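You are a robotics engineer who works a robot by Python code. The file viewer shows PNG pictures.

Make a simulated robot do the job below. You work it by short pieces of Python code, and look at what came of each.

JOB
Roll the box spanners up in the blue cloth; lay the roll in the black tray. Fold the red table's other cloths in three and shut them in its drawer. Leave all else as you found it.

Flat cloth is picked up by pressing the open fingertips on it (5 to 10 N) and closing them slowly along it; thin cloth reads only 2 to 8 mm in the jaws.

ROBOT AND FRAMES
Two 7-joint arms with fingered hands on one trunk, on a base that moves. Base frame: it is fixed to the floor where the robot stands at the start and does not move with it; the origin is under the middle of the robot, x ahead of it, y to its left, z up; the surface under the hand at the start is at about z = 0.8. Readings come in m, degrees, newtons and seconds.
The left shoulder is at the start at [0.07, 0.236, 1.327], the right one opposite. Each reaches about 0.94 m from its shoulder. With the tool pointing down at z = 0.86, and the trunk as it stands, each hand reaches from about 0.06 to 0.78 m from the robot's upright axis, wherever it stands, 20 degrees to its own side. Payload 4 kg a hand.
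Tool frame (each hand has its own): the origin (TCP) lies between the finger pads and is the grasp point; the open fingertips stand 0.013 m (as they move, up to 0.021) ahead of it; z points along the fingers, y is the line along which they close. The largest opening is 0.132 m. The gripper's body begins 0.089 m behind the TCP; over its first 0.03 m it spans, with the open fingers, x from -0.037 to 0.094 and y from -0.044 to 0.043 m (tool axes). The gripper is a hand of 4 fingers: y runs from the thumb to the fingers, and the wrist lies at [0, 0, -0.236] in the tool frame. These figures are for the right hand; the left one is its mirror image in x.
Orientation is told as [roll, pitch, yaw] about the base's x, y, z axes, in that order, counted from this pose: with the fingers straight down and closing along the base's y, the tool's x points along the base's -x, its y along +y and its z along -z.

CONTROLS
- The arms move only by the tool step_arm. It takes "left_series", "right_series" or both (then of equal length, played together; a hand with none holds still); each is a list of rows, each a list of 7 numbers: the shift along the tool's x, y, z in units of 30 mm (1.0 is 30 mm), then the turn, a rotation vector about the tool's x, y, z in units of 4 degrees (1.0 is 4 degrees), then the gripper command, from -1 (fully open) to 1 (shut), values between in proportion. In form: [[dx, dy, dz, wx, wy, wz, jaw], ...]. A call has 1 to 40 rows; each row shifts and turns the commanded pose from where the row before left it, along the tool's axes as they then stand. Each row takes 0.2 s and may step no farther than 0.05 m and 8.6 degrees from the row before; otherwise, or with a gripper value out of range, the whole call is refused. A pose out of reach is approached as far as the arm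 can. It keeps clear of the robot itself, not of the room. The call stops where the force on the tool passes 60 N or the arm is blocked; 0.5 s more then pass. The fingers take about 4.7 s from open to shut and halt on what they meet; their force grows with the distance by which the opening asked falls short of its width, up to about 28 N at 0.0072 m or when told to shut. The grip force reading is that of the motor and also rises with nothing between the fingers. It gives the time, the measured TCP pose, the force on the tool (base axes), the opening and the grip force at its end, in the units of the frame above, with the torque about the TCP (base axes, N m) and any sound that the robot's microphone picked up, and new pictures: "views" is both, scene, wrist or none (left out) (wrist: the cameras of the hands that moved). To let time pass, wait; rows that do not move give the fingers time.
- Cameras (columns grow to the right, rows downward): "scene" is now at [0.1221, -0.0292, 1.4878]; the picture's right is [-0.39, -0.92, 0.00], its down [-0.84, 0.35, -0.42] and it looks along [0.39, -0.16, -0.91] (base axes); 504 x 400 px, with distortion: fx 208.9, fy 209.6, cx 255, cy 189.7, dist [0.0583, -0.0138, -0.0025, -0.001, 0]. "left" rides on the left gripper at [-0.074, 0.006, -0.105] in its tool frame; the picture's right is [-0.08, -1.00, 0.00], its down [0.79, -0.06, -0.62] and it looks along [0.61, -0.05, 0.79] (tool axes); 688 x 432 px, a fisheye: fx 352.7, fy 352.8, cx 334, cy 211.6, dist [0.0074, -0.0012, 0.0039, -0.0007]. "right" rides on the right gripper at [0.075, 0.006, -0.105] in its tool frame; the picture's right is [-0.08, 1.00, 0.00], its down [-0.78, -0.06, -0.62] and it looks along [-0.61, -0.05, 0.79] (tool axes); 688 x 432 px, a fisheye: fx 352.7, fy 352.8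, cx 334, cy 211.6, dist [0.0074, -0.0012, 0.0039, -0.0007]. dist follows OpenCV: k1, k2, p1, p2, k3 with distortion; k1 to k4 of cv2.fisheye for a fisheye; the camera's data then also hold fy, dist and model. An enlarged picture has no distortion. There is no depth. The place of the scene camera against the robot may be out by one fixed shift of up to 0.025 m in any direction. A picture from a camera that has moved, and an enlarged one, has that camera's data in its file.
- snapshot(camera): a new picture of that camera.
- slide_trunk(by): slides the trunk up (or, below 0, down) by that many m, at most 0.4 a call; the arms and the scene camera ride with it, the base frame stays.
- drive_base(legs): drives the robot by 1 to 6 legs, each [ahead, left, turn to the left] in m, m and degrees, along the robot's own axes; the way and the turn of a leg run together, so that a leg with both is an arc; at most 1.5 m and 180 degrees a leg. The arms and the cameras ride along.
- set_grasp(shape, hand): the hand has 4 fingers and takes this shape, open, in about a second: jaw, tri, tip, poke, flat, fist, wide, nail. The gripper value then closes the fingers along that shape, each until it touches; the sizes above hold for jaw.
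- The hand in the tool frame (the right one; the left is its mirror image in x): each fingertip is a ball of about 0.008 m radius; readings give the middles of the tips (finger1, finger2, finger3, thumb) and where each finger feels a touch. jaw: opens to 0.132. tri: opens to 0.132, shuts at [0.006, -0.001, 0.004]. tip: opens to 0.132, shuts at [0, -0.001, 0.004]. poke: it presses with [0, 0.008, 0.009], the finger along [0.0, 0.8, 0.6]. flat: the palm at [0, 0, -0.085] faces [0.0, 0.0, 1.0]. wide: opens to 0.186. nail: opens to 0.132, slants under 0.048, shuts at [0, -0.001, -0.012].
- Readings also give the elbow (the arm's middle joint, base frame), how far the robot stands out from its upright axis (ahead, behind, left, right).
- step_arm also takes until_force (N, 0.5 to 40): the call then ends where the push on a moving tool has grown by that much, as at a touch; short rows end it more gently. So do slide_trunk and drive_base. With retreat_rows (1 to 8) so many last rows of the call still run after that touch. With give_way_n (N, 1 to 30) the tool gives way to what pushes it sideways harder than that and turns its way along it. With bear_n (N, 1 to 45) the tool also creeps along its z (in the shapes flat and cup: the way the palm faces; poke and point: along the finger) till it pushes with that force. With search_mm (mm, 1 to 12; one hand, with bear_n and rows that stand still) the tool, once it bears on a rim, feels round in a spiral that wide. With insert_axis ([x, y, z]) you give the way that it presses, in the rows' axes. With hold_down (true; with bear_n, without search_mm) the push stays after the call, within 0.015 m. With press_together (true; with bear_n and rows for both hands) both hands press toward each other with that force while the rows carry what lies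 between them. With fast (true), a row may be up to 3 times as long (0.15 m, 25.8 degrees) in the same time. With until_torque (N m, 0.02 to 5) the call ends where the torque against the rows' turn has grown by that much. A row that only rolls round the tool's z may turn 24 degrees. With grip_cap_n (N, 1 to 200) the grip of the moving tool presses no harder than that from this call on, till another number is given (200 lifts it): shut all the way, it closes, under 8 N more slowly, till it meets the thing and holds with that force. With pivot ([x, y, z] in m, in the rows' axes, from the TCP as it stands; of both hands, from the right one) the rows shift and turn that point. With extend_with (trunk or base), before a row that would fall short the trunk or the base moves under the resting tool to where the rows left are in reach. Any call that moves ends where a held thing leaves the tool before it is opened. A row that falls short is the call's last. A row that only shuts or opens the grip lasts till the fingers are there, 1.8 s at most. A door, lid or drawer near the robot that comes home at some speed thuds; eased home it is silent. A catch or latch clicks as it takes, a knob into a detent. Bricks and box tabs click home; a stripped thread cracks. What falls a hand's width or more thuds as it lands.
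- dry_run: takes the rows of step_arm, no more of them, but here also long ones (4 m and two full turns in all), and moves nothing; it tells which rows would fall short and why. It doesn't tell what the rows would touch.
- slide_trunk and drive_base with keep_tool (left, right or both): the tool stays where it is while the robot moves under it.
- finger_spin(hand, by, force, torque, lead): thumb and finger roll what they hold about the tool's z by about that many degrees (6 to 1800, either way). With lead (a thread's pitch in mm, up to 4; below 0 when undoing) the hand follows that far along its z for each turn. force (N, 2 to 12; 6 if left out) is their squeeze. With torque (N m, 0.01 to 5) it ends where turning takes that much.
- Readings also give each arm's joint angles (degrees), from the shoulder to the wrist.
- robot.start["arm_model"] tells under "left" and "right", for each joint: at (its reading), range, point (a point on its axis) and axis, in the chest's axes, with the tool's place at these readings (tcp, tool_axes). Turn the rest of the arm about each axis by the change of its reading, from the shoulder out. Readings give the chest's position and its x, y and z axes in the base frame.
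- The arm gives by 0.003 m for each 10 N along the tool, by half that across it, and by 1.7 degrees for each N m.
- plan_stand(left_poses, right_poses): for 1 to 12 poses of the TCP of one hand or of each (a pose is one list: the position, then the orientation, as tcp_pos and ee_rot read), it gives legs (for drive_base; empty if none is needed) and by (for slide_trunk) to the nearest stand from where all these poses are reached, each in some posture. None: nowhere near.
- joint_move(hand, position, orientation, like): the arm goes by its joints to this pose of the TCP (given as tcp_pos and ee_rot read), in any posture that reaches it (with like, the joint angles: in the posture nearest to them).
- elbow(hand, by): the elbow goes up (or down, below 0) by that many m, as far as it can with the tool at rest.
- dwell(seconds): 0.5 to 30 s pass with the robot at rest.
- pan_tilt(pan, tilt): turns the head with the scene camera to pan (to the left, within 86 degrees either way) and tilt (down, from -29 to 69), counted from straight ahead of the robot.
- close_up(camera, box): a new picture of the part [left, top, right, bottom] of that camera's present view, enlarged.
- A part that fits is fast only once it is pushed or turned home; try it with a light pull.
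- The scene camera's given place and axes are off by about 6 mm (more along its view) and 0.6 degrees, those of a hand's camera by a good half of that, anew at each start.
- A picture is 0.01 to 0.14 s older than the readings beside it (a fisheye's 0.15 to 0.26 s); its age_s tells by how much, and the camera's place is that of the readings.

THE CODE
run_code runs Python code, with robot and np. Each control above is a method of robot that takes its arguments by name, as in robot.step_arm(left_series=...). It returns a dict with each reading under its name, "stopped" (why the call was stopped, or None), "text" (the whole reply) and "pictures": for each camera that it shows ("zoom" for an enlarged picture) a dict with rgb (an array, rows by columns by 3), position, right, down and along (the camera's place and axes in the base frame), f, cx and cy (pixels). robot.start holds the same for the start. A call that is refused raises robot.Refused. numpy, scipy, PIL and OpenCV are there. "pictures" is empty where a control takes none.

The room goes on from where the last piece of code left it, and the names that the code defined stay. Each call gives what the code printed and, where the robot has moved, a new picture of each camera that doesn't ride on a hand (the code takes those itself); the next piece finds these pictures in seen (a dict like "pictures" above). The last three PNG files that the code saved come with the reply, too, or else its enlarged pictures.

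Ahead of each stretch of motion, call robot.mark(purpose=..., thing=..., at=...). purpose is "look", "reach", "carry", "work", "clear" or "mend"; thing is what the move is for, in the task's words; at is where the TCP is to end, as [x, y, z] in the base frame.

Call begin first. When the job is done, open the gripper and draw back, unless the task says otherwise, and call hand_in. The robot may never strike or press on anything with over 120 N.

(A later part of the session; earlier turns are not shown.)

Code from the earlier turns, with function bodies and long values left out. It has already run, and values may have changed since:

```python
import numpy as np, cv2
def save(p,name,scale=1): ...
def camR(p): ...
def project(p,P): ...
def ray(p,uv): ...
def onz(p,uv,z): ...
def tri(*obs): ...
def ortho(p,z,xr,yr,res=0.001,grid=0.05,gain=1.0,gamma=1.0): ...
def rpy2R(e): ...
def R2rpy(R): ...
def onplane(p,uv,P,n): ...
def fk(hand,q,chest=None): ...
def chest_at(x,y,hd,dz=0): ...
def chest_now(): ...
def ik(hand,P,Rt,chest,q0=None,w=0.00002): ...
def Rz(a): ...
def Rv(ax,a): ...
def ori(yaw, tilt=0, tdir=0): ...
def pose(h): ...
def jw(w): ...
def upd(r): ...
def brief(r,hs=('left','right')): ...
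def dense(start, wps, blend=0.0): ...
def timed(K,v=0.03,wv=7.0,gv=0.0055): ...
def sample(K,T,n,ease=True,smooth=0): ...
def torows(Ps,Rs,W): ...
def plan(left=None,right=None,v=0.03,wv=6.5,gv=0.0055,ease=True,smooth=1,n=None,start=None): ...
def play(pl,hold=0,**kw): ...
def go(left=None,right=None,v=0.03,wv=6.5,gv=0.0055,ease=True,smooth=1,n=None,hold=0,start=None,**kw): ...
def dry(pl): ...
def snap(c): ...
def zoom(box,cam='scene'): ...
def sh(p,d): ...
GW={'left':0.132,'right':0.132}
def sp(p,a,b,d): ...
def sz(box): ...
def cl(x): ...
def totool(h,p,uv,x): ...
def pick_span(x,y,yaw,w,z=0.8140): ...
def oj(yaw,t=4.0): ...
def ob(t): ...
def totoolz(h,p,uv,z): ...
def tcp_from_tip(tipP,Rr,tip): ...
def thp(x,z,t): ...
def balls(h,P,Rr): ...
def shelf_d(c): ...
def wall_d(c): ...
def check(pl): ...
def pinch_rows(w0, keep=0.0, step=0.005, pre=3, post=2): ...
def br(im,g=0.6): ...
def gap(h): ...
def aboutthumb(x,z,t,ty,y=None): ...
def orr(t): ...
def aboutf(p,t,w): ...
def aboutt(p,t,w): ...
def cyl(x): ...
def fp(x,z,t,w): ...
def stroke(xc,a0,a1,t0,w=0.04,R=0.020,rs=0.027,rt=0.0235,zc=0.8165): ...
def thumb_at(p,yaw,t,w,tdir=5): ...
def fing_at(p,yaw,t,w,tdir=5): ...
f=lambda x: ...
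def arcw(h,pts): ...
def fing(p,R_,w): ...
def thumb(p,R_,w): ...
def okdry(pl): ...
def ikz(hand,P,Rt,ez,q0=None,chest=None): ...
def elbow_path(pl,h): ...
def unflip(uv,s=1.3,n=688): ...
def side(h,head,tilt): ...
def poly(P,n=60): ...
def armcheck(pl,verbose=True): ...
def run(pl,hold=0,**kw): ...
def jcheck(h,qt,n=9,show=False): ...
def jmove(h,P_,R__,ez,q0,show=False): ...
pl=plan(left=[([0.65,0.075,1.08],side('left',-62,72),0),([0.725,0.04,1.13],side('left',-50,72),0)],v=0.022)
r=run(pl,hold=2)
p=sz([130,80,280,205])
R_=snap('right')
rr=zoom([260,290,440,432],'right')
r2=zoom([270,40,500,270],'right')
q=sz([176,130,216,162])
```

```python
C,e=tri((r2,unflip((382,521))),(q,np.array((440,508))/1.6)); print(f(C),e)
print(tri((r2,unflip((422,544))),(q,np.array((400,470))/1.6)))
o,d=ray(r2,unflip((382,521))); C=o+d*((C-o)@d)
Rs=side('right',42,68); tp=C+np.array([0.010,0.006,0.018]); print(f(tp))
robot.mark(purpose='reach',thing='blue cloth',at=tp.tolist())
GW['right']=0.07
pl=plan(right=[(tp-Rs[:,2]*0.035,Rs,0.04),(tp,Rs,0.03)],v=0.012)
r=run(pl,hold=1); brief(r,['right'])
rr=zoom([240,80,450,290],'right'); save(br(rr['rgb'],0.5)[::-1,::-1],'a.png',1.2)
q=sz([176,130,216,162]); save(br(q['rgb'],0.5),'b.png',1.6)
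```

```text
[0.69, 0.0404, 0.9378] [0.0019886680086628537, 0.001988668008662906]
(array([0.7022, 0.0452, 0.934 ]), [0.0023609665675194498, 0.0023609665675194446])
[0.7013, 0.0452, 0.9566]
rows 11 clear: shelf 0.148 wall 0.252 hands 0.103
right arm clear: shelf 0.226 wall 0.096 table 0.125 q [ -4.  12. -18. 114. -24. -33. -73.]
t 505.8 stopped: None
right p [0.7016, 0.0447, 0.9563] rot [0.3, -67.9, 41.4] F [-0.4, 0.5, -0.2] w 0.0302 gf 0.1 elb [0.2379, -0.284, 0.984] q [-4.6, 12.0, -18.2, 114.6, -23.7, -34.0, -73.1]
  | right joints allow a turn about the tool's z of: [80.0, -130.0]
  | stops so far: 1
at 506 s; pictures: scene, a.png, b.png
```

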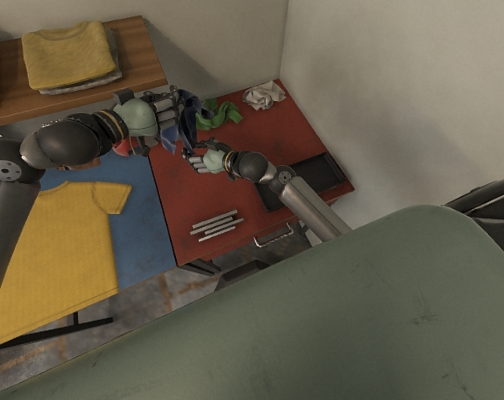

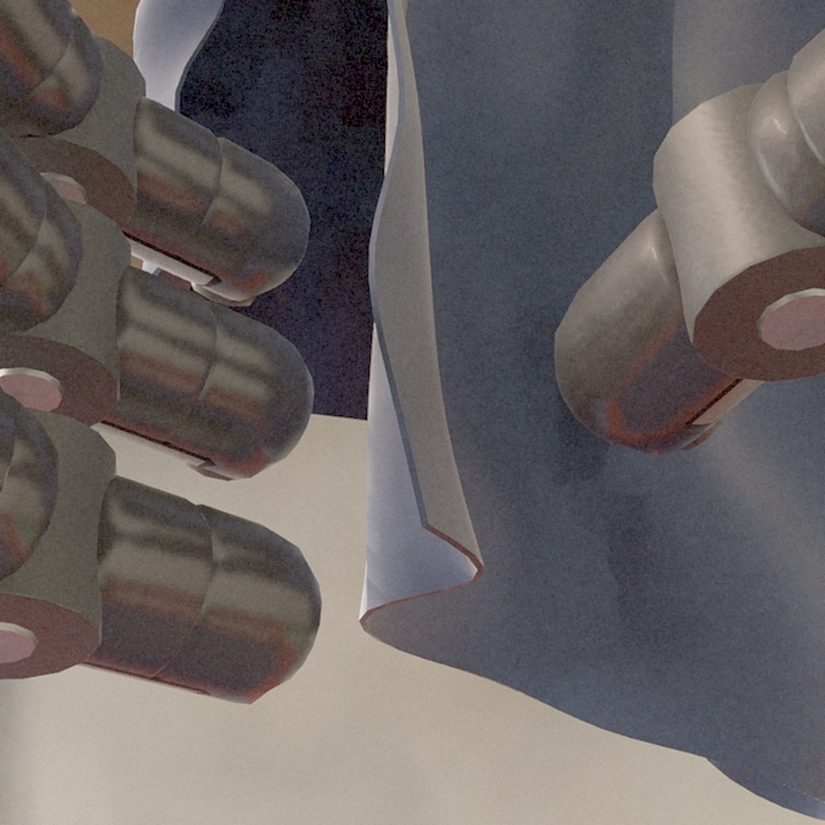

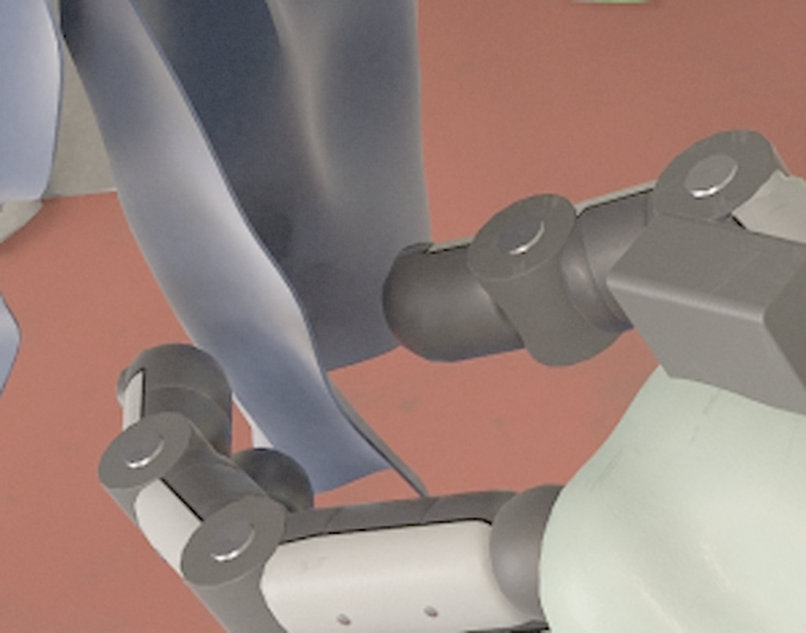

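```python
PR,RR=pose('right')
r=go(right=[(PR+RR[:,2]*0.005+[0,0,-0.002],RR,0.022),(PR+RR[:,2]*0.005+[0,0,-0.002]+RR[:,1]*0.002,RR,0.0)],v=0.004,gv=0.005,ease=False,hold=3,grip_cap_n=16); brief(r,['right']); print(gap('right'))
rr=zoom([240,80,450,290],'right'); save(br(rr['rgb'],0.5)[::-1,::-1],'a.png',1.2)
q=sz([176,130,216,162]); save(br(q['rgb'],0.5),'b.png',1.6)
```

```text
t 509.8 stopped: None
right p [0.7038, 0.0501, 0.9528] rot [0.3, -67.8, 41.4] F [-0.5, 0.4, -0.1] w 0.0 gf 16.0 elb [0.2401, -0.28, 0.9831] q [-4.2, 11.4, -18.9, 113.6, -22.8, -33.8, -74.1]
  | left_mean force: [-1.15, -2.21, -1.52]
  | right_mean force: [-0.56, 0.41, -0.2]
  | right joints allow a turn about the tool's z of: [80.0, -130.0]
  | stops so far: 1
0.017
at 510 s; pictures: scene, a.png, b.png
```

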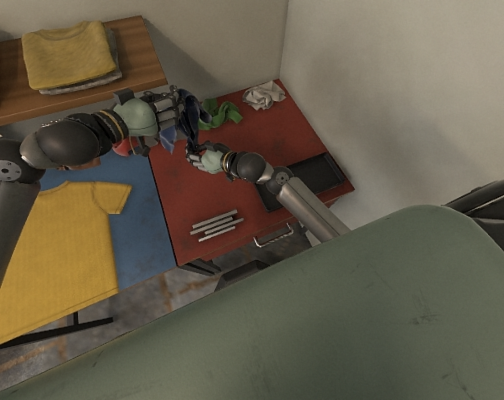

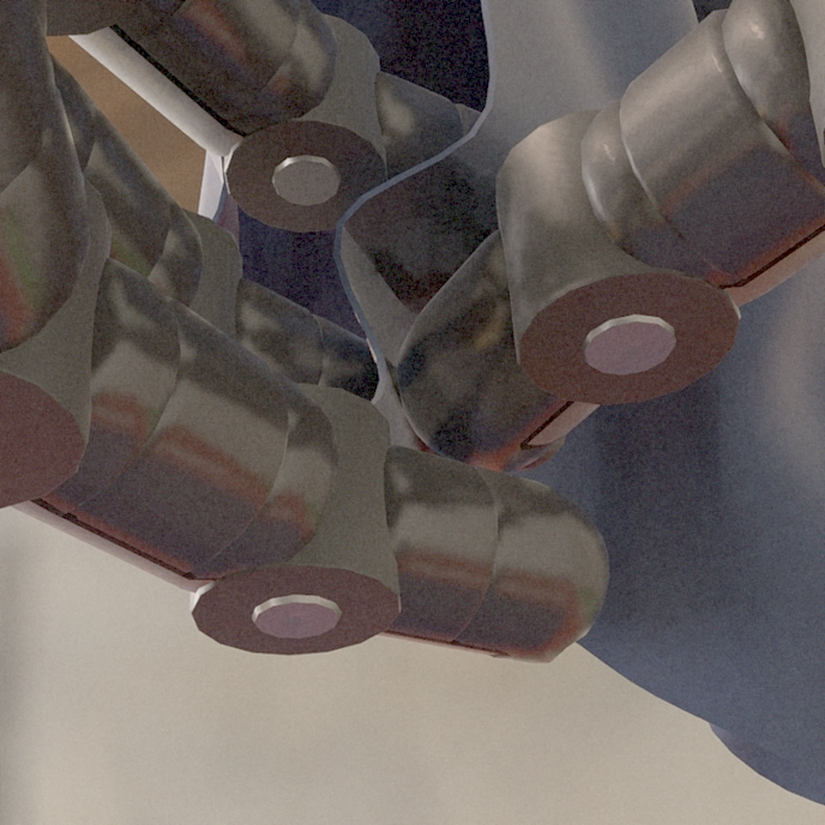

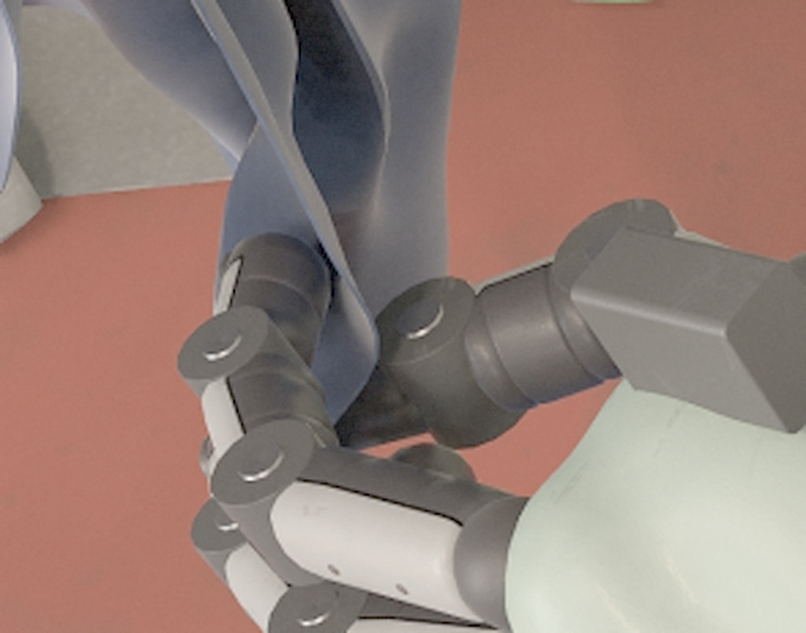

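```python
robot.mark(purpose='mend',thing='blue cloth',at=[0.70,-0.065,1.06])
pl=plan(left=[([0.69,0.125,1.085],side('left',-45,70),0)],right=[([0.70,0.0,0.99],side('right',38,68),0),([0.705,-0.065,1.06],side('right',32,68),0)],v=0.015)
r=run(pl,hold=2); brief(r); print(gap('left'),gap('right'))
p=sz([125,90,265,205]); save(br(p['rgb']),'c.png',1.8)
L=snap('left'); R_=snap('right'); save(np.hstack([br(L['rgb'])[::-1,::-1],br(R_['rgb'])[::-1,::-1]]),'a.png',1)
```

```text
rows 13 clear: shelf 0.064 wall 0.238 hands 0.097
left arm clear: shelf 0.142 wall 0.389 table 0.238 q [ 20.  49. -29. 124. -35. -17. -29.]
right arm clear: shelf 0.222 wall 0.079 table 0.124 q [ -4.  22.  -5. 132. -38. -44. -48.]
t 513.9 stopped: None
left p [0.6897, 0.1251, 1.085] rot [0.8, 70.0, 135.9] F [-1.2, -2.4, -1.1] w 0.0 gf 15.6 elb [0.2708, 0.5081, 1.1111] q [19.5, 49.1, -28.5, 124.8, -34.7, -17.4, -28.7]
right p [0.7047, -0.0655, 1.0601] rot [-0.7, -68.0, 32.9] F [-0.4, 0.5, -0.6] w 0.0 gf 15.5 elb [0.2511, -0.352, 1.0038] q [-3.9, 22.6, -4.6, 132.4, -37.8, -44.0, -47.3]
  | left_mean force: [-1.26, -2.22, -1.35]
  | right_mean force: [-0.38, 0.51, -0.47]
  | left joints allow a turn about the tool's z of: [150.0, -210.0]
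  | right joints allow a turn about the tool's z of: [200.0, -140.0]
  | stops so far: 1
0.0161 0.0176
at 514 s; pictures: scene, c.png, a.png
```

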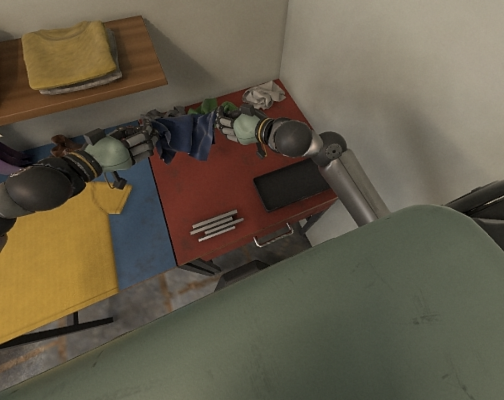

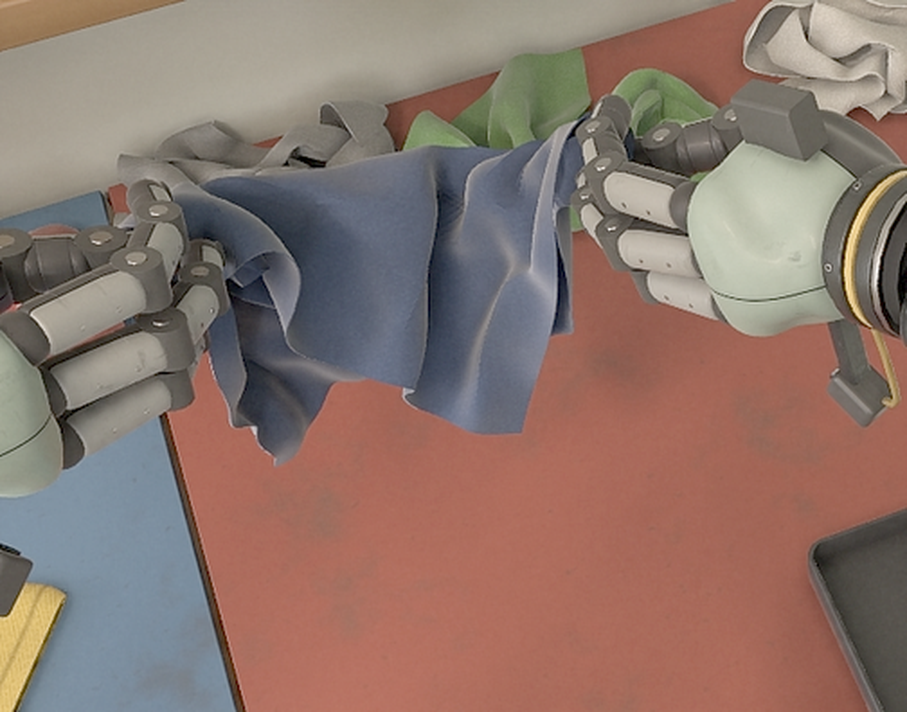

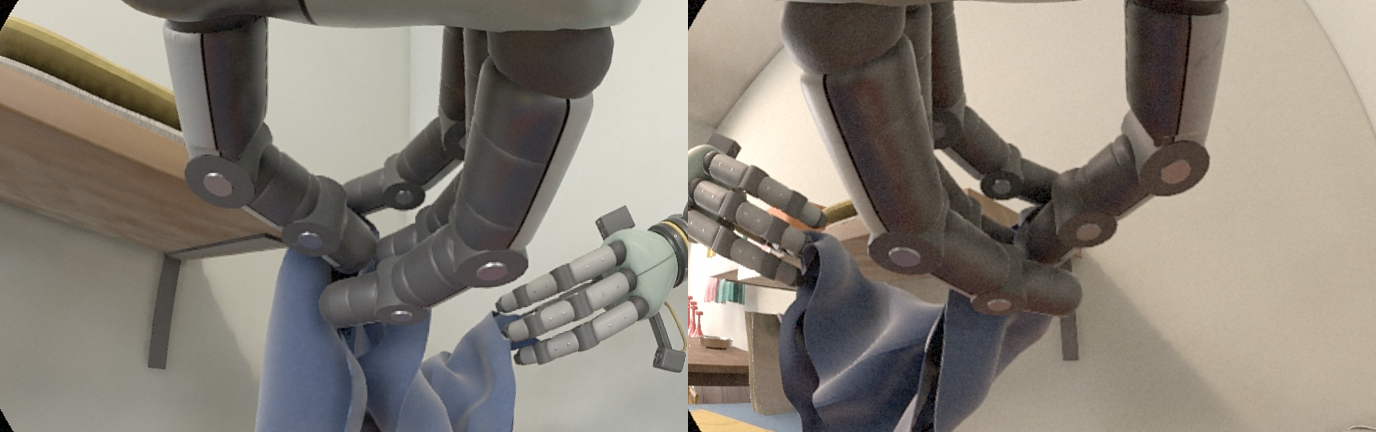

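```python
PL,RL=pose('left'); PR,RR=pose('right')
pl=plan(left=[([0.685,0.175,1.09],side('left',-42,70),0)],right=[([0.705,-0.095,1.08],side('right',30,68),0)],v=0.006)
r=run(pl,until_force=4); brief(r); print(gap('left'),gap('right'))
p=sz([115,90,275,215]); save(br(p['rgb']),'c.png',1.8)
L=snap('left'); R_=snap('right'); save(np.hstack([br(L['rgb'])[::-1,::-1],br(R_['rgb'])[::-1,::-1]]),'a.png',1)
```

```text
rows 11 clear: shelf 0.093 wall 0.215 hands 0.170
left arm clear: shelf 0.172 wall 0.428 table 0.250 q [ 15.  56. -23. 126. -32. -13. -27.]
right arm clear: shelf 0.276 wall 0.053 table 0.144 q [ -3.  26.  -1. 135. -43. -44. -39.]
t 517.0 stopped: None
left p [0.6853, 0.1749, 1.0905] rot [0.2, 69.9, 137.9] F [-1.3, -2.6, -1.4] w 0.0 gf 16.4 elb [0.2411, 0.535, 1.138] q [14.6, 56.3, -23.2, 126.1, -32.3, -13.1, -26.4]
right p [0.7047, -0.095, 1.0801] rot [0.1, -68.0, 29.7] F [-0.3, 0.5, -0.5] w 0.0 gf 16.0 elb [0.257, -0.3749, 1.0149] q [-3.4, 26.5, -0.6, 135.3, -42.2, -44.3, -38.5]
  | left joints allow a turn about the tool's z of: [150.0, -210.0]
  | right joints allow a turn about the tool's z of: [220.0, -140.0]
  | stops so far: 1
0.0161 0.0176
at 518 s; pictures: scene, c.png, a.png
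```

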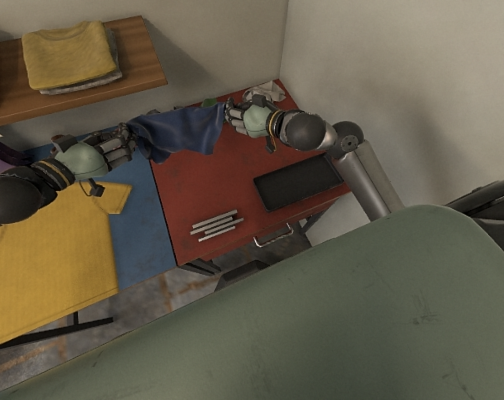

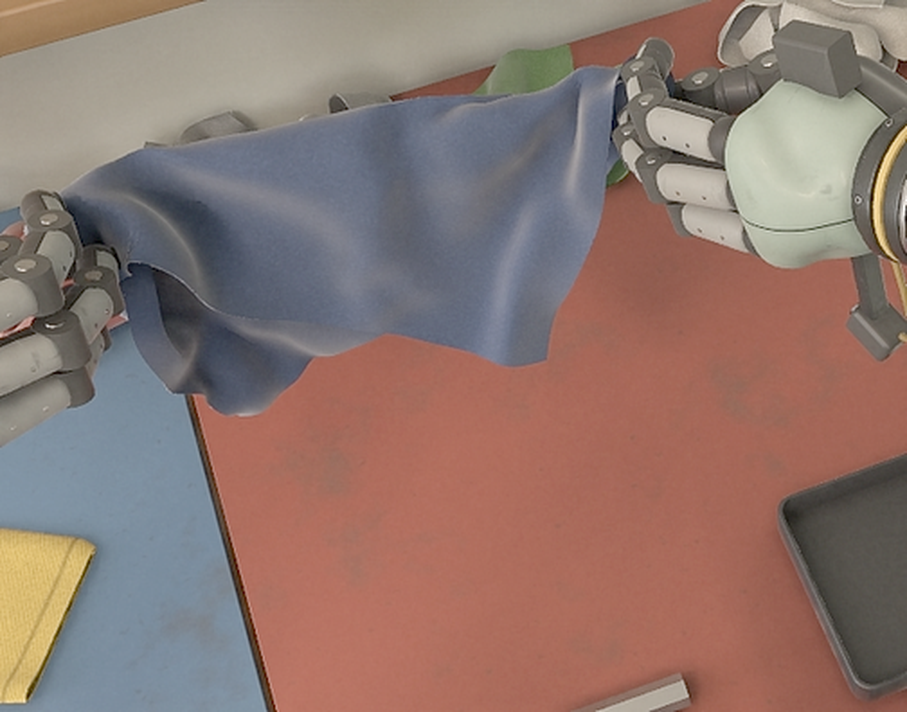

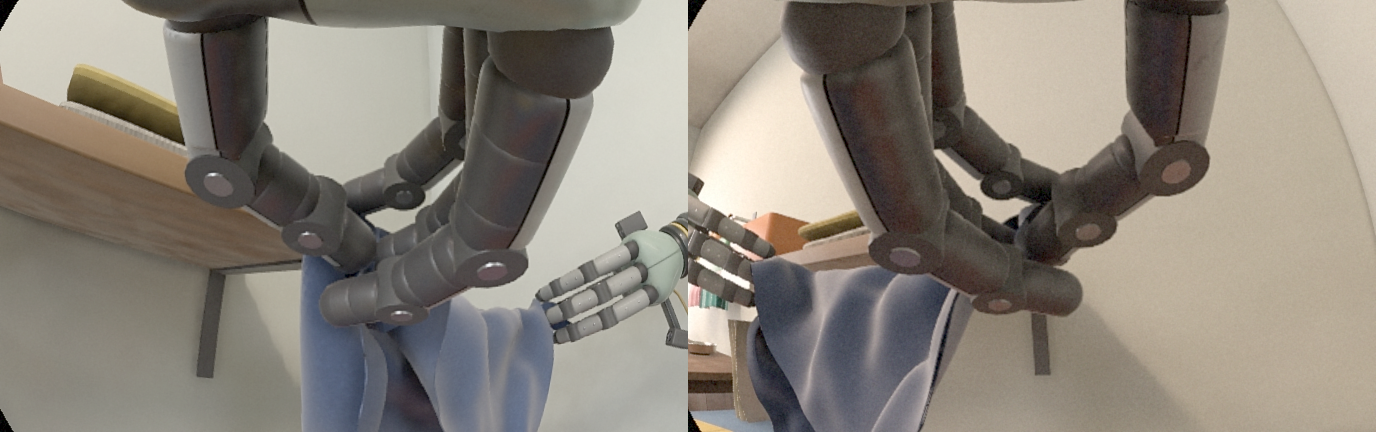

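```python
robot.mark(purpose='mend',thing='blue cloth',at=[0.665,-0.035,0.95])
pl=plan(left=[([0.725,0.05,1.15],side('left',-50,74),0)],right=[([0.695,-0.035,0.965],side('right',36,68),0)],v=0.022)
r=run(pl); brief(r,[])
pl=plan(right=[([0.69,-0.038,0.96],side('right',37,68),0.03),([0.66,-0.045,0.95],side('right',38,68),0.06)],v=0.012,gv=0.006,ease=False)
r=run(pl,hold=2); brief(r); print(gap('left'))
p=sz([130,80,280,205]); save(br(p['rgb']),'c.png',1.6)
R_=snap('right'); save(br(R_['rgb'])[::-1,::-1],'a.png',1.5)
```

```text
rows 9 clear: shelf 0.068 wall 0.216 hands 0.155
left arm clear: shelf 0.148 wall 0.390 table 0.245 q [ 34.  37. -34. 119. -42. -19. -26.]
right arm clear: shelf 0.273 wall 0.052 table 0.135 q [-11.  18. -10. 121. -25. -32. -68.]
t 519.9 stopped: None
  | left joints allow a turn about the tool's z of: [150.0, -210.0]
  | right joints allow a turn about the tool's z of: [130.0, -120.0]
  | stops so far: 1
rows 10 clear: shelf 0.178 wall 0.243 hands 0.156
right arm clear: shelf 0.273 wall 0.100 table 0.133 q [-17.  19.  -8. 123. -27. -28. -69.]
t 523.0 stopped: None
left p [0.7256, 0.0497, 1.1498] rot [0.5, 74.0, 131.0] F [-1.0, -2.3, -1.7] w 0.0 gf 16.2 elb [0.352, 0.4599, 1.1039] q [34.1, 37.4, -33.8, 119.5, -41.2, -20.2, -25.3]
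right p [0.6605, -0.0459, 0.9498] rot [0.2, -67.9, 37.8] F [-0.5, 0.6, -0.4] w 0.0583 gf 0.0 elb [0.1709, -0.338, 1.003] q [-17.5, 19.2, -7.9, 123.6, -26.4, -27.9, -68.7]
  | left_mean force: [-1.01, -2.38, -1.69]
  | right_mean force: [-0.32, 0.5, -0.21]
  | right joints allow a turn about the tool's z of: [170.0, -120.0]
  | stops so far: 1
0.0161
at 523 s; pictures: scene, c.png, a.png
```

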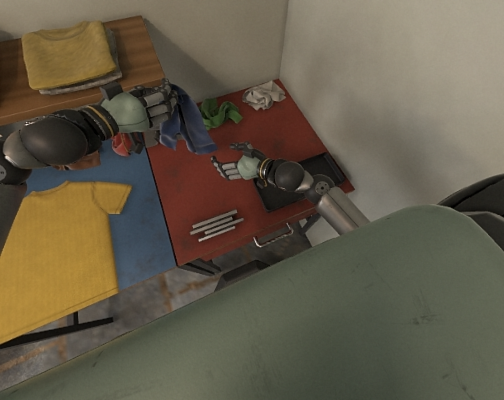

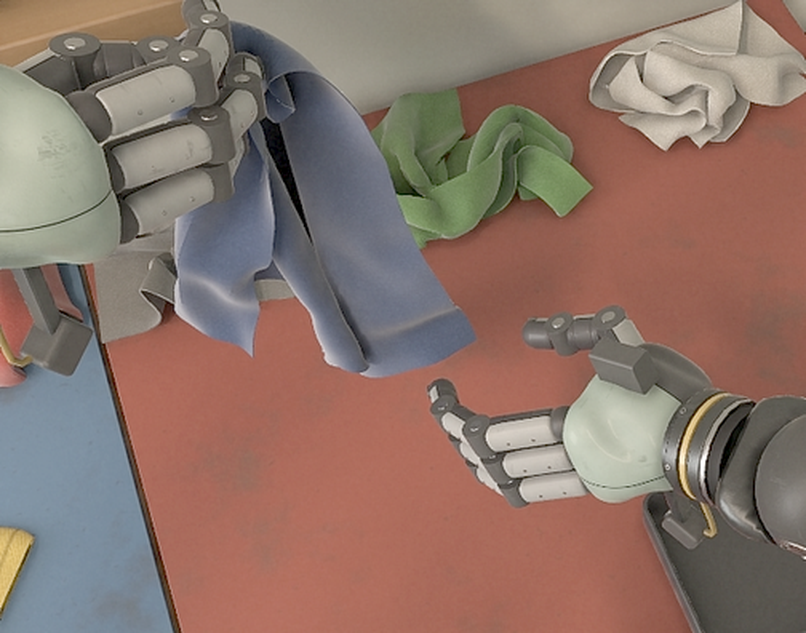

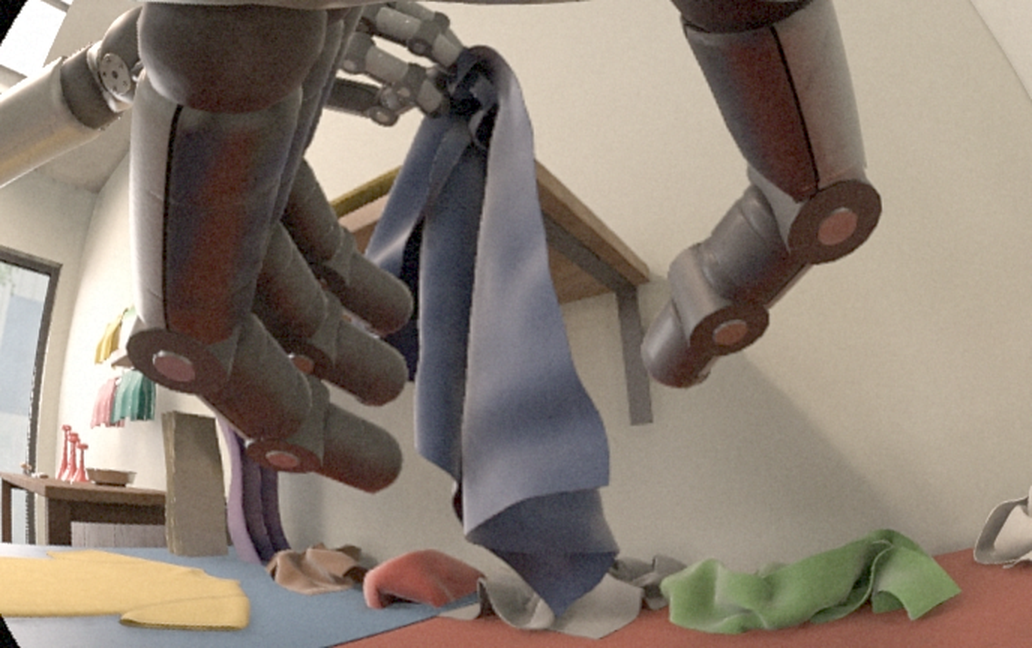

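```python
rr=zoom([290,300,450,432],'right'); save(br(rr['rgb'],0.5)[::-1,::-1],'a.png',1.3)
q=sz([160,78,210,128]); save(br(q['rgb'],0.5),'b.png',1.8)
r2=zoom([230,0,490,290],'right'); save(br(r2['rgb'],0.5)[::-1,::-1],'c.png',1.3)
```

```text
at 527 s; pictures: a.png, b.png, c.png
```

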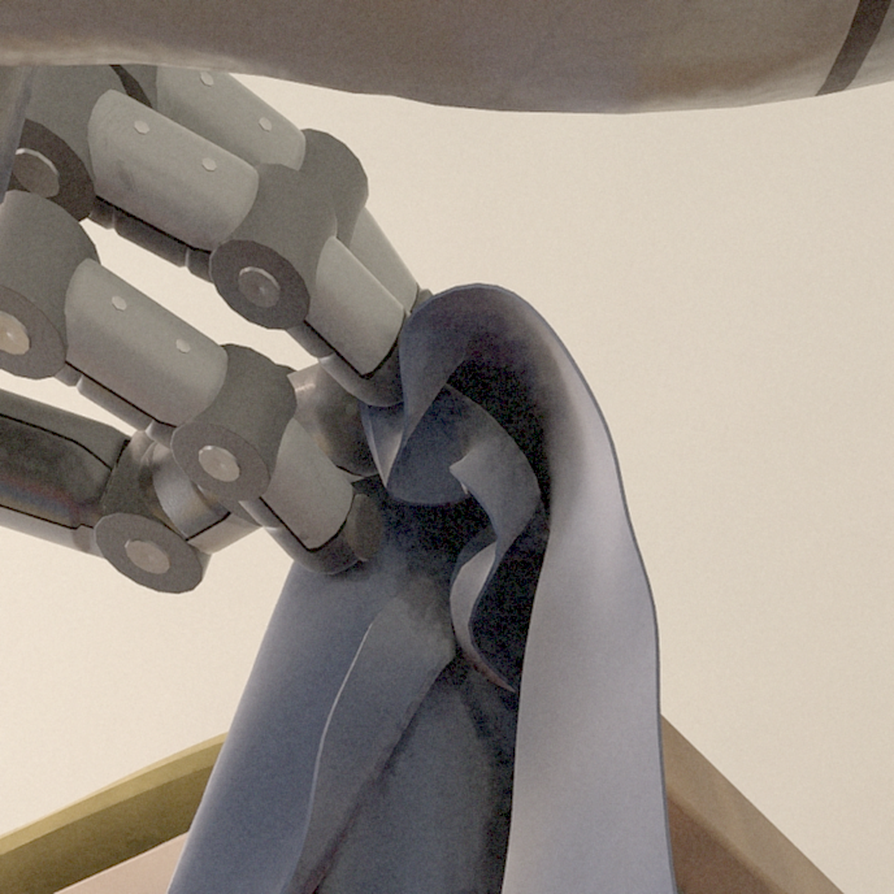

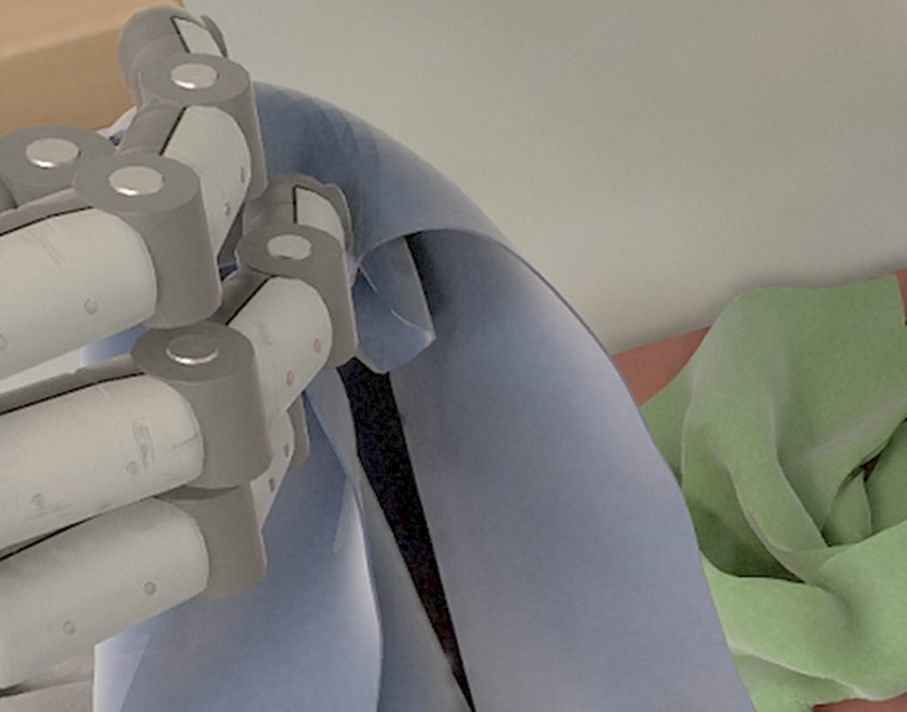

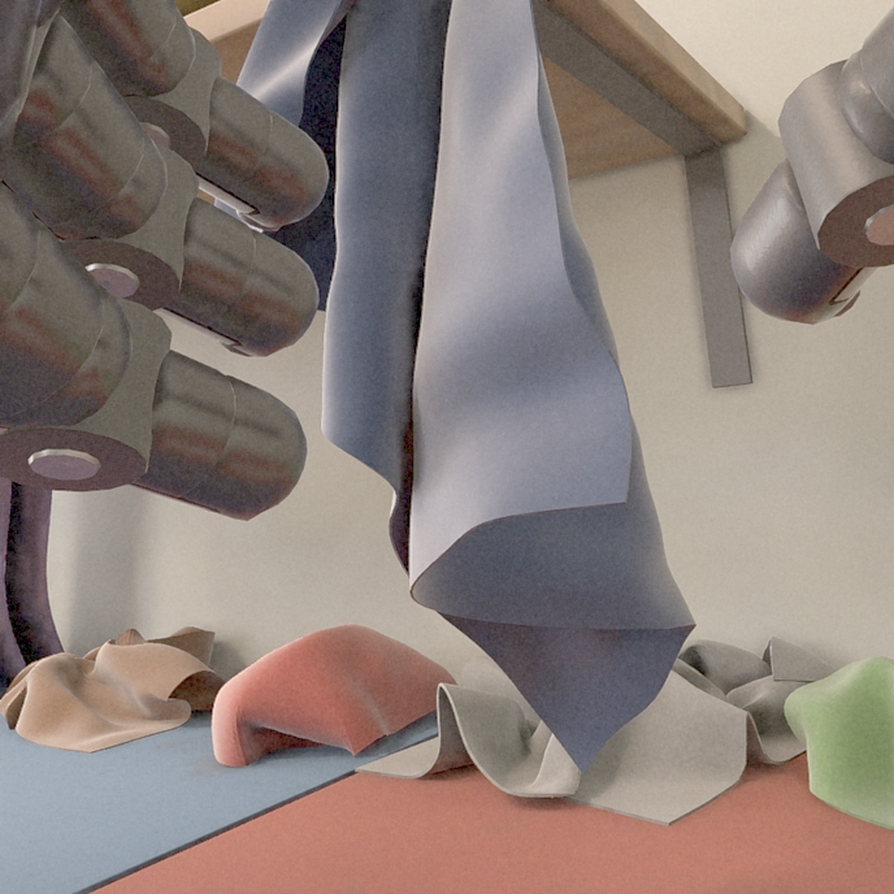

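```python
L=snap('left'); l=zoom([250,0,500,250],'left'); save(br(l['rgb'],0.6)[::-1,::-1],'a.png',1.3)
q=sz([150,95,225,165]); save(br(q['rgb'],0.5),'b.png',1.8)
for a in [(627,502),(412,595),(693,626),(582,772),(325,437)]:
    o,d=ray(r2,unflip(a)); print(a,[np.round(project(q,o+d*s)*1.8).tolist() for s in (0.17,0.20,0.23,0.26,0.29)],f(o+d*0.23))
```

```text
(627, 502) [[788.0, 555.0], [724.0, 506.0], [661.0, 458.0], [599.0, 412.0], [540.0, 366.0]] [0.7558, -0.0007, 0.9139]
(412, 595) [[720.0, 661.0], [644.0, 628.0], [570.0, 597.0], [498.0, 566.0], [428.0, 537.0]] [0.7235, 0.0398, 0.8971]
(693, 626) [[821.0, 579.0], [764.0, 535.0], [709.0, 493.0], [656.0, 452.0], [604.0, 412.0]] [0.7596, -0.0127, 0.8861]
(582, 772) [[795.0, 658.0], [735.0, 627.0], [677.0, 597.0], [622.0, 568.0], [568.0, 541.0]] [0.7406, 0.0078, 0.8595]
(325, 437) [[679.0, 646.0], [592.0, 610.0], [506.0, 574.0], [421.0, 538.0], [336.0, 503.0]] [0.7101, 0.0538, 0.934]
at 527 s; pictures: a.png, b.png
```

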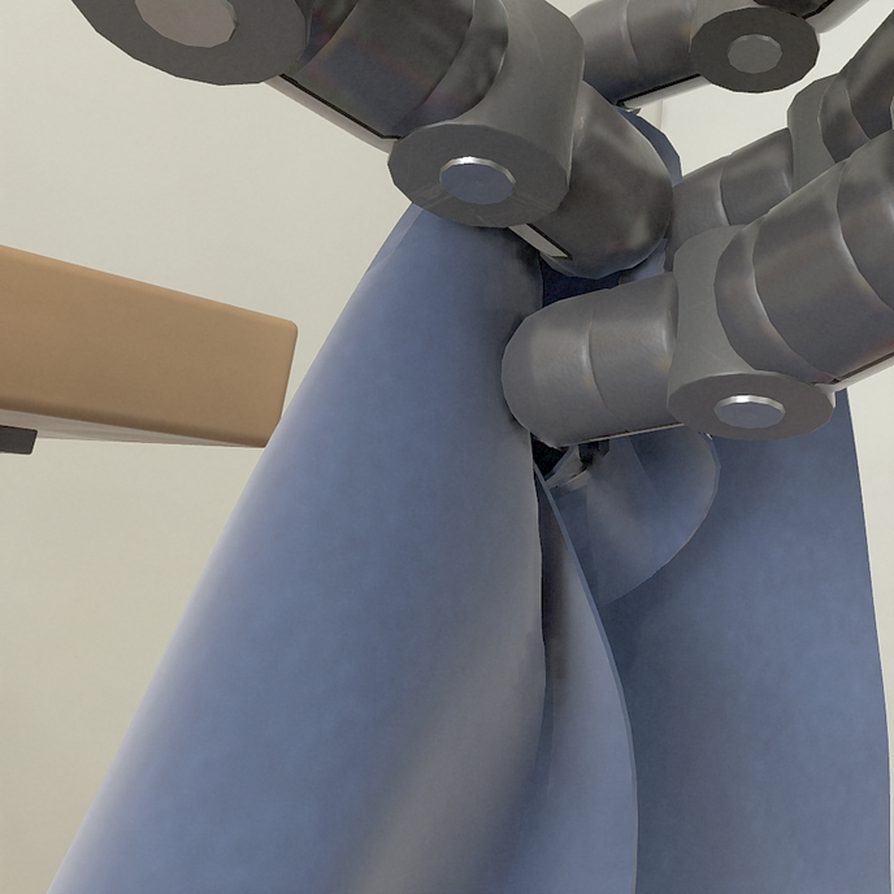

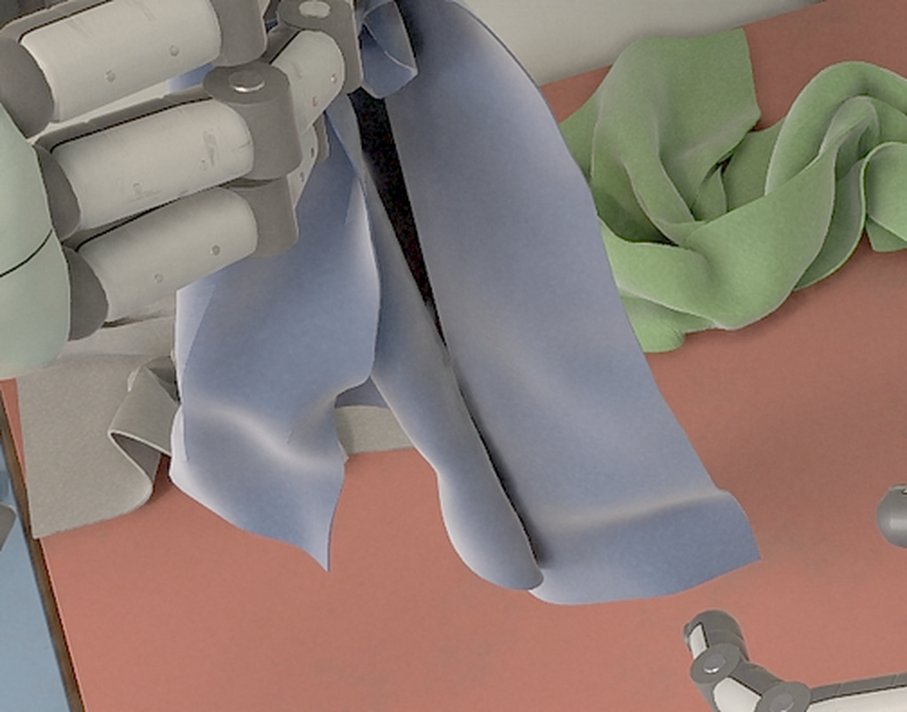

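```python
robot.mark(purpose='mend',thing='blue cloth',at=[0.745,0.02,1.15])
pl=plan(left=[([0.745,0.025,1.15],side('left',-8,76),0)],right=[([0.64,-0.045,0.97],side('right',38,68),0.06)],v=0.02)
r=run(pl,hold=2); brief(r); print(gap('left'))
p=sz([150,80,260,180]); save(br(p['rgb']),'c.png',1.6)
R_=snap('right'); save(br(R_['rgb'])[::-1,::-1],'a.png',1.5)
```

```text
rows 9 clear: shelf 0.068 wall 0.242 hands 0.097
left arm clear: shelf 0.149 wall 0.391 table 0.207 q [ 40.  13. -73. 118.  71. -63. -97.]
right arm clear: shelf 0.309 wall 0.094 table 0.143 q [-20.  20.  -7. 129. -27. -30. -67.]
t 529.7 stopped: None
left p [0.7452, 0.0256, 1.1495] rot [-1.8, 76.1, 169.9] F [-2.9, -2.3, -1.5] w 0.0 gf 16.3 elb [0.3992, 0.3141, 1.0582] q [36.9, 12.8, -70.4, 118.7, 69.4, -61.5, -99.9]
right p [0.6402, -0.0446, 0.9698] rot [0.3, -67.9, 37.7] F [-0.4, 0.3, -0.4] w 0.059 gf 0.1 elb [0.156, -0.343, 1.009] q [-20.3, 19.8, -7.7, 129.0, -26.3, -30.5, -67.5]
  | left_mean force: [-2.88, -2.22, -1.41]
  | right_mean force: [-0.31, 0.48, -0.39]
  | left joints allow a turn about the tool's z of: [300.0, -110.0]
  | right joints allow a turn about the tool's z of: [200.0, -110.0]
  | stops so far: 1
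0.0155
at 530 s; pictures: scene, c.png, a.png
```

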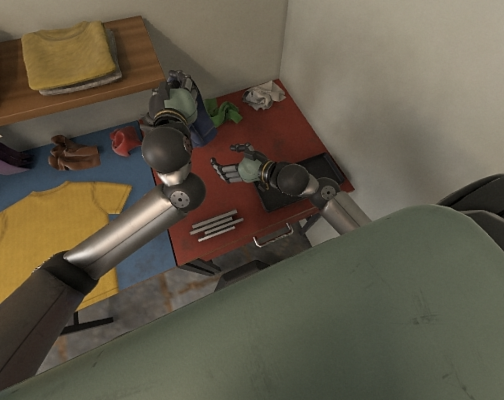

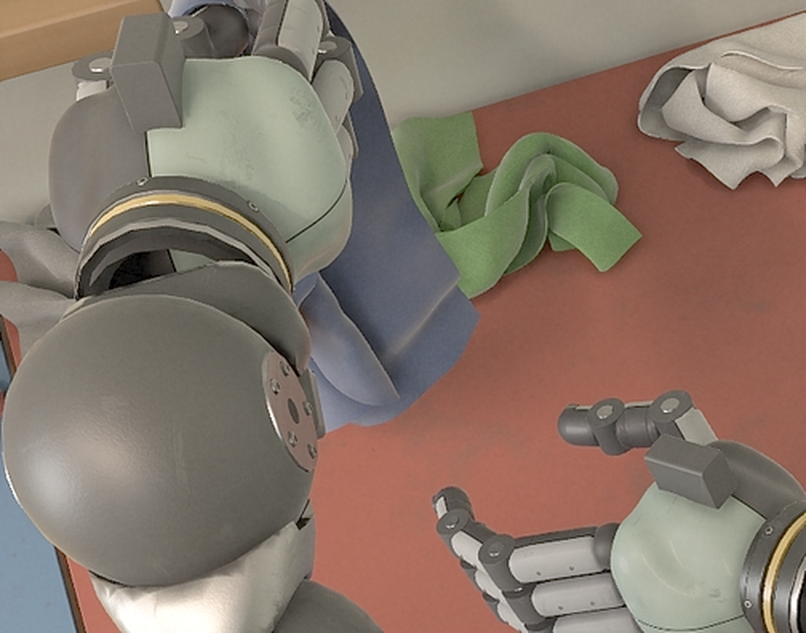

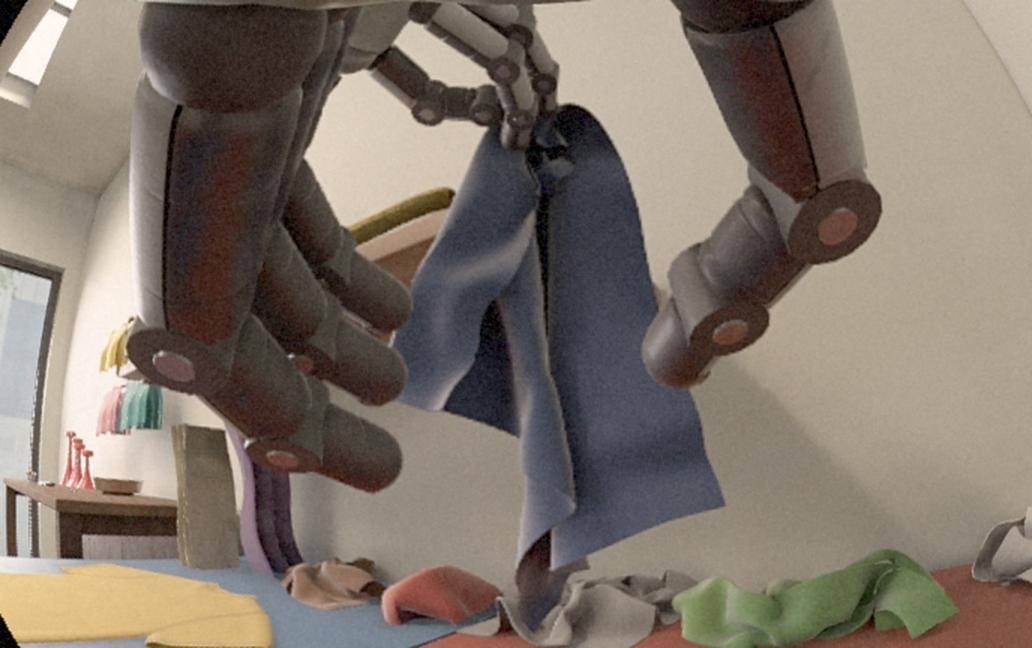

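```python
r3=zoom([300,100,460,280],'right'); save(br(r3['rgb'],0.5)[::-1,::-1],'a.png',1.3)
uvc=(687-443/1.5,431-410/1.5)
o,d=ray(R_,uvc); P0=np.array([0.7256,0.0497,1.1498]); P1=pose('left')[0]
for s in (0.16,0.18,0.20,0.22,0.24):
    X=o+d*s; Xb=P0+Rz(-41)@(X-P1); print(s,f(X),np.round(project(q,Xb)*1.8))
```

```text
0.16 [0.65, -0.005, 0.9622] [404. 762.]
0.18 [0.664, 0.009, 0.9649] [385. 701.]
0.2 [0.678, 0.0231, 0.9675] [366. 640.]
0.22 [0.692, 0.0371, 0.9702] [347. 581.]
0.24 [0.706, 0.0511, 0.9728] [329. 523.]
at 532 s; pictures: a.png
```

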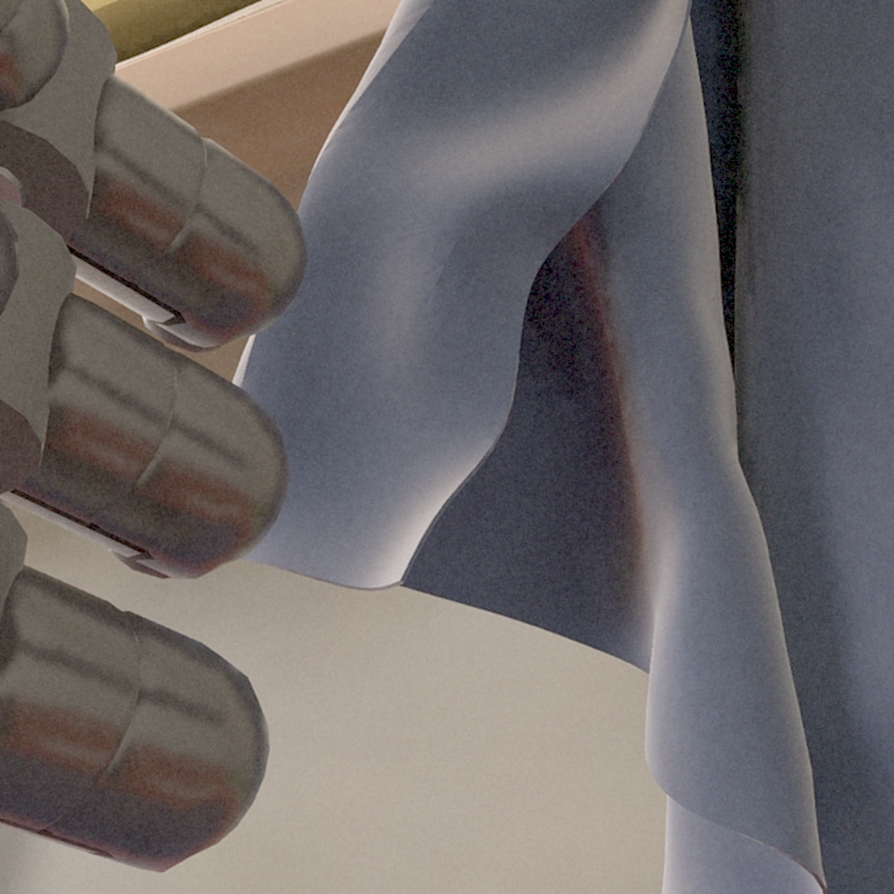

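```python
C=np.array([0.695,0.040,0.970]); Rs=side('right',58,70); tp=C+[0.010,0.008,0.014]
robot.mark(purpose='reach',thing='blue cloth',at=tp.tolist())
pl=plan(right=[(tp-Rs[:,2]*0.04,Rs,0.034)],v=0.015)
r=run(pl,hold=1); brief(r,['right'])
r4=zoom([250,90,440,280],'right'); save(br(r4['rgb'],0.5)[::-1,::-1],'a.png',1.3)
```

```text
rows 8 clear: shelf 0.142 wall 0.242 hands 0.050
right arm clear: shelf 0.237 wall 0.067 table 0.146 q [  3.  25. -12. 115. -48. -19. -55.]
t 533.8 stopped: None
right p [0.685, 0.0169, 0.9979] rot [-0.1, -70.2, 58.2] F [-0.3, 0.2, -0.5] w 0.0338 gf 0.0 elb [0.2889, -0.357, 1.0101] q [2.9, 24.7, -12.0, 115.7, -48.0, -18.9, -54.6]
  | right joints allow a turn about the tool's z of: [240.0, -130.0]
  | stops so far: 1
at 534 s; pictures: scene, a.png
```

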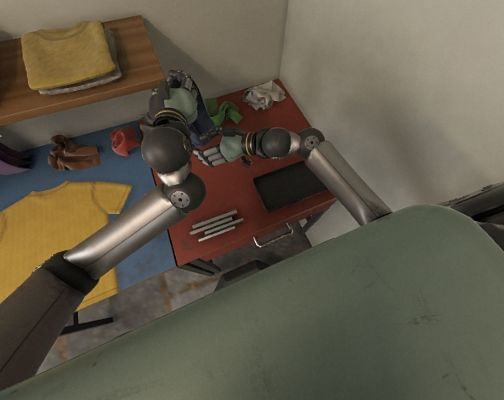

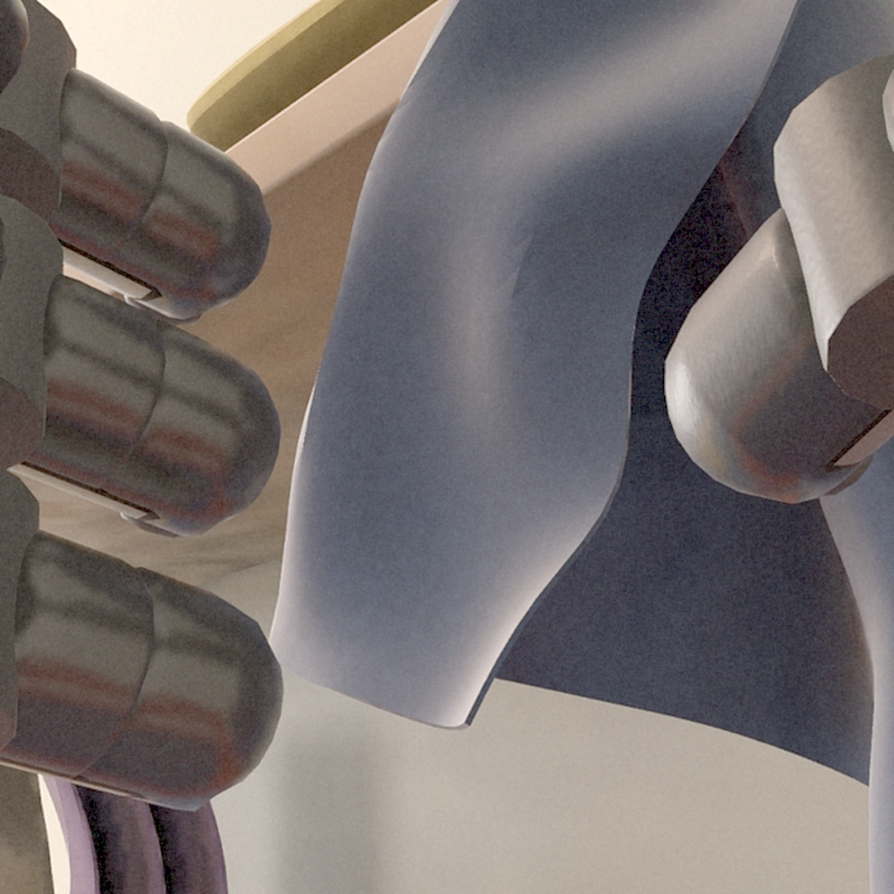

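```python
for a,b in [((402,583),(468,724)),((500,435),(612,497)),((437,515),(520,628))]:
    X,e=tri((r3,unflip(a)),(r4,unflip(b))); print(f(X),f(e))
C=tri((r3,unflip((402,583))),(r4,unflip((468,724))))[0]
```

```text
[0.6979, 0.0444, 0.9726] [0.0005, 0.0005]
[0.7148, 0.0404, 0.9949] [0.0004, 0.0004]
[0.7033, 0.0425, 0.9818] [0.0001, 0.0001]
at 534 s; pictures: none, as the robot has not moved
```

```python
Rs=side('right',62,70); tp=np.array([0.706,0.053,0.985])-Rs[:,2]*0.003
pl=plan(right=[(tp,Rs,0.030)],v=0.01)
r=run(pl); 
r4=zoom([250,90,440,280],'right'); save(br(r4['rgb'],0.5)[::-1,::-1],'b.png',1.0)
r=go(right=[(tp,Rs,0.0)],gv=0.005,ease=False,hold=2,grip_cap_n=16); brief(r,['right']); print(gap('right'),gap('left'))
r5=zoom([250,90,440,280],'right'); save(br(r5['rgb'],0.5)[::-1,::-1],'a.png',1.0)
```

```text
rows 7 clear: shelf 0.120 wall 0.244 hands 0.046
right arm clear: shelf 0.199 wall 0.067 table 0.149 q [ 10.  22. -16. 107. -50. -17. -58.]
t 540.1 stopped: None
right p [0.704, 0.0501, 0.9854] rot [0.9, -69.9, 61.1] F [-0.5, 0.1, -0.4] w 0.0043 gf 16.3 elb [0.3239, -0.3361, 1.0101] q [9.4, 22.0, -16.5, 107.7, -49.3, -17.4, -57.0]
  | left_mean force: [-2.87, -2.16, -1.36]
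  | right_mean force: [-0.39, 0.22, -0.52]
  | right joints allow a turn about the tool's z of: [230.0, -130.0]
  | stops so far: 1
0.0159 0.0155
at 540 s; pictures: scene, b.png, a.png
```

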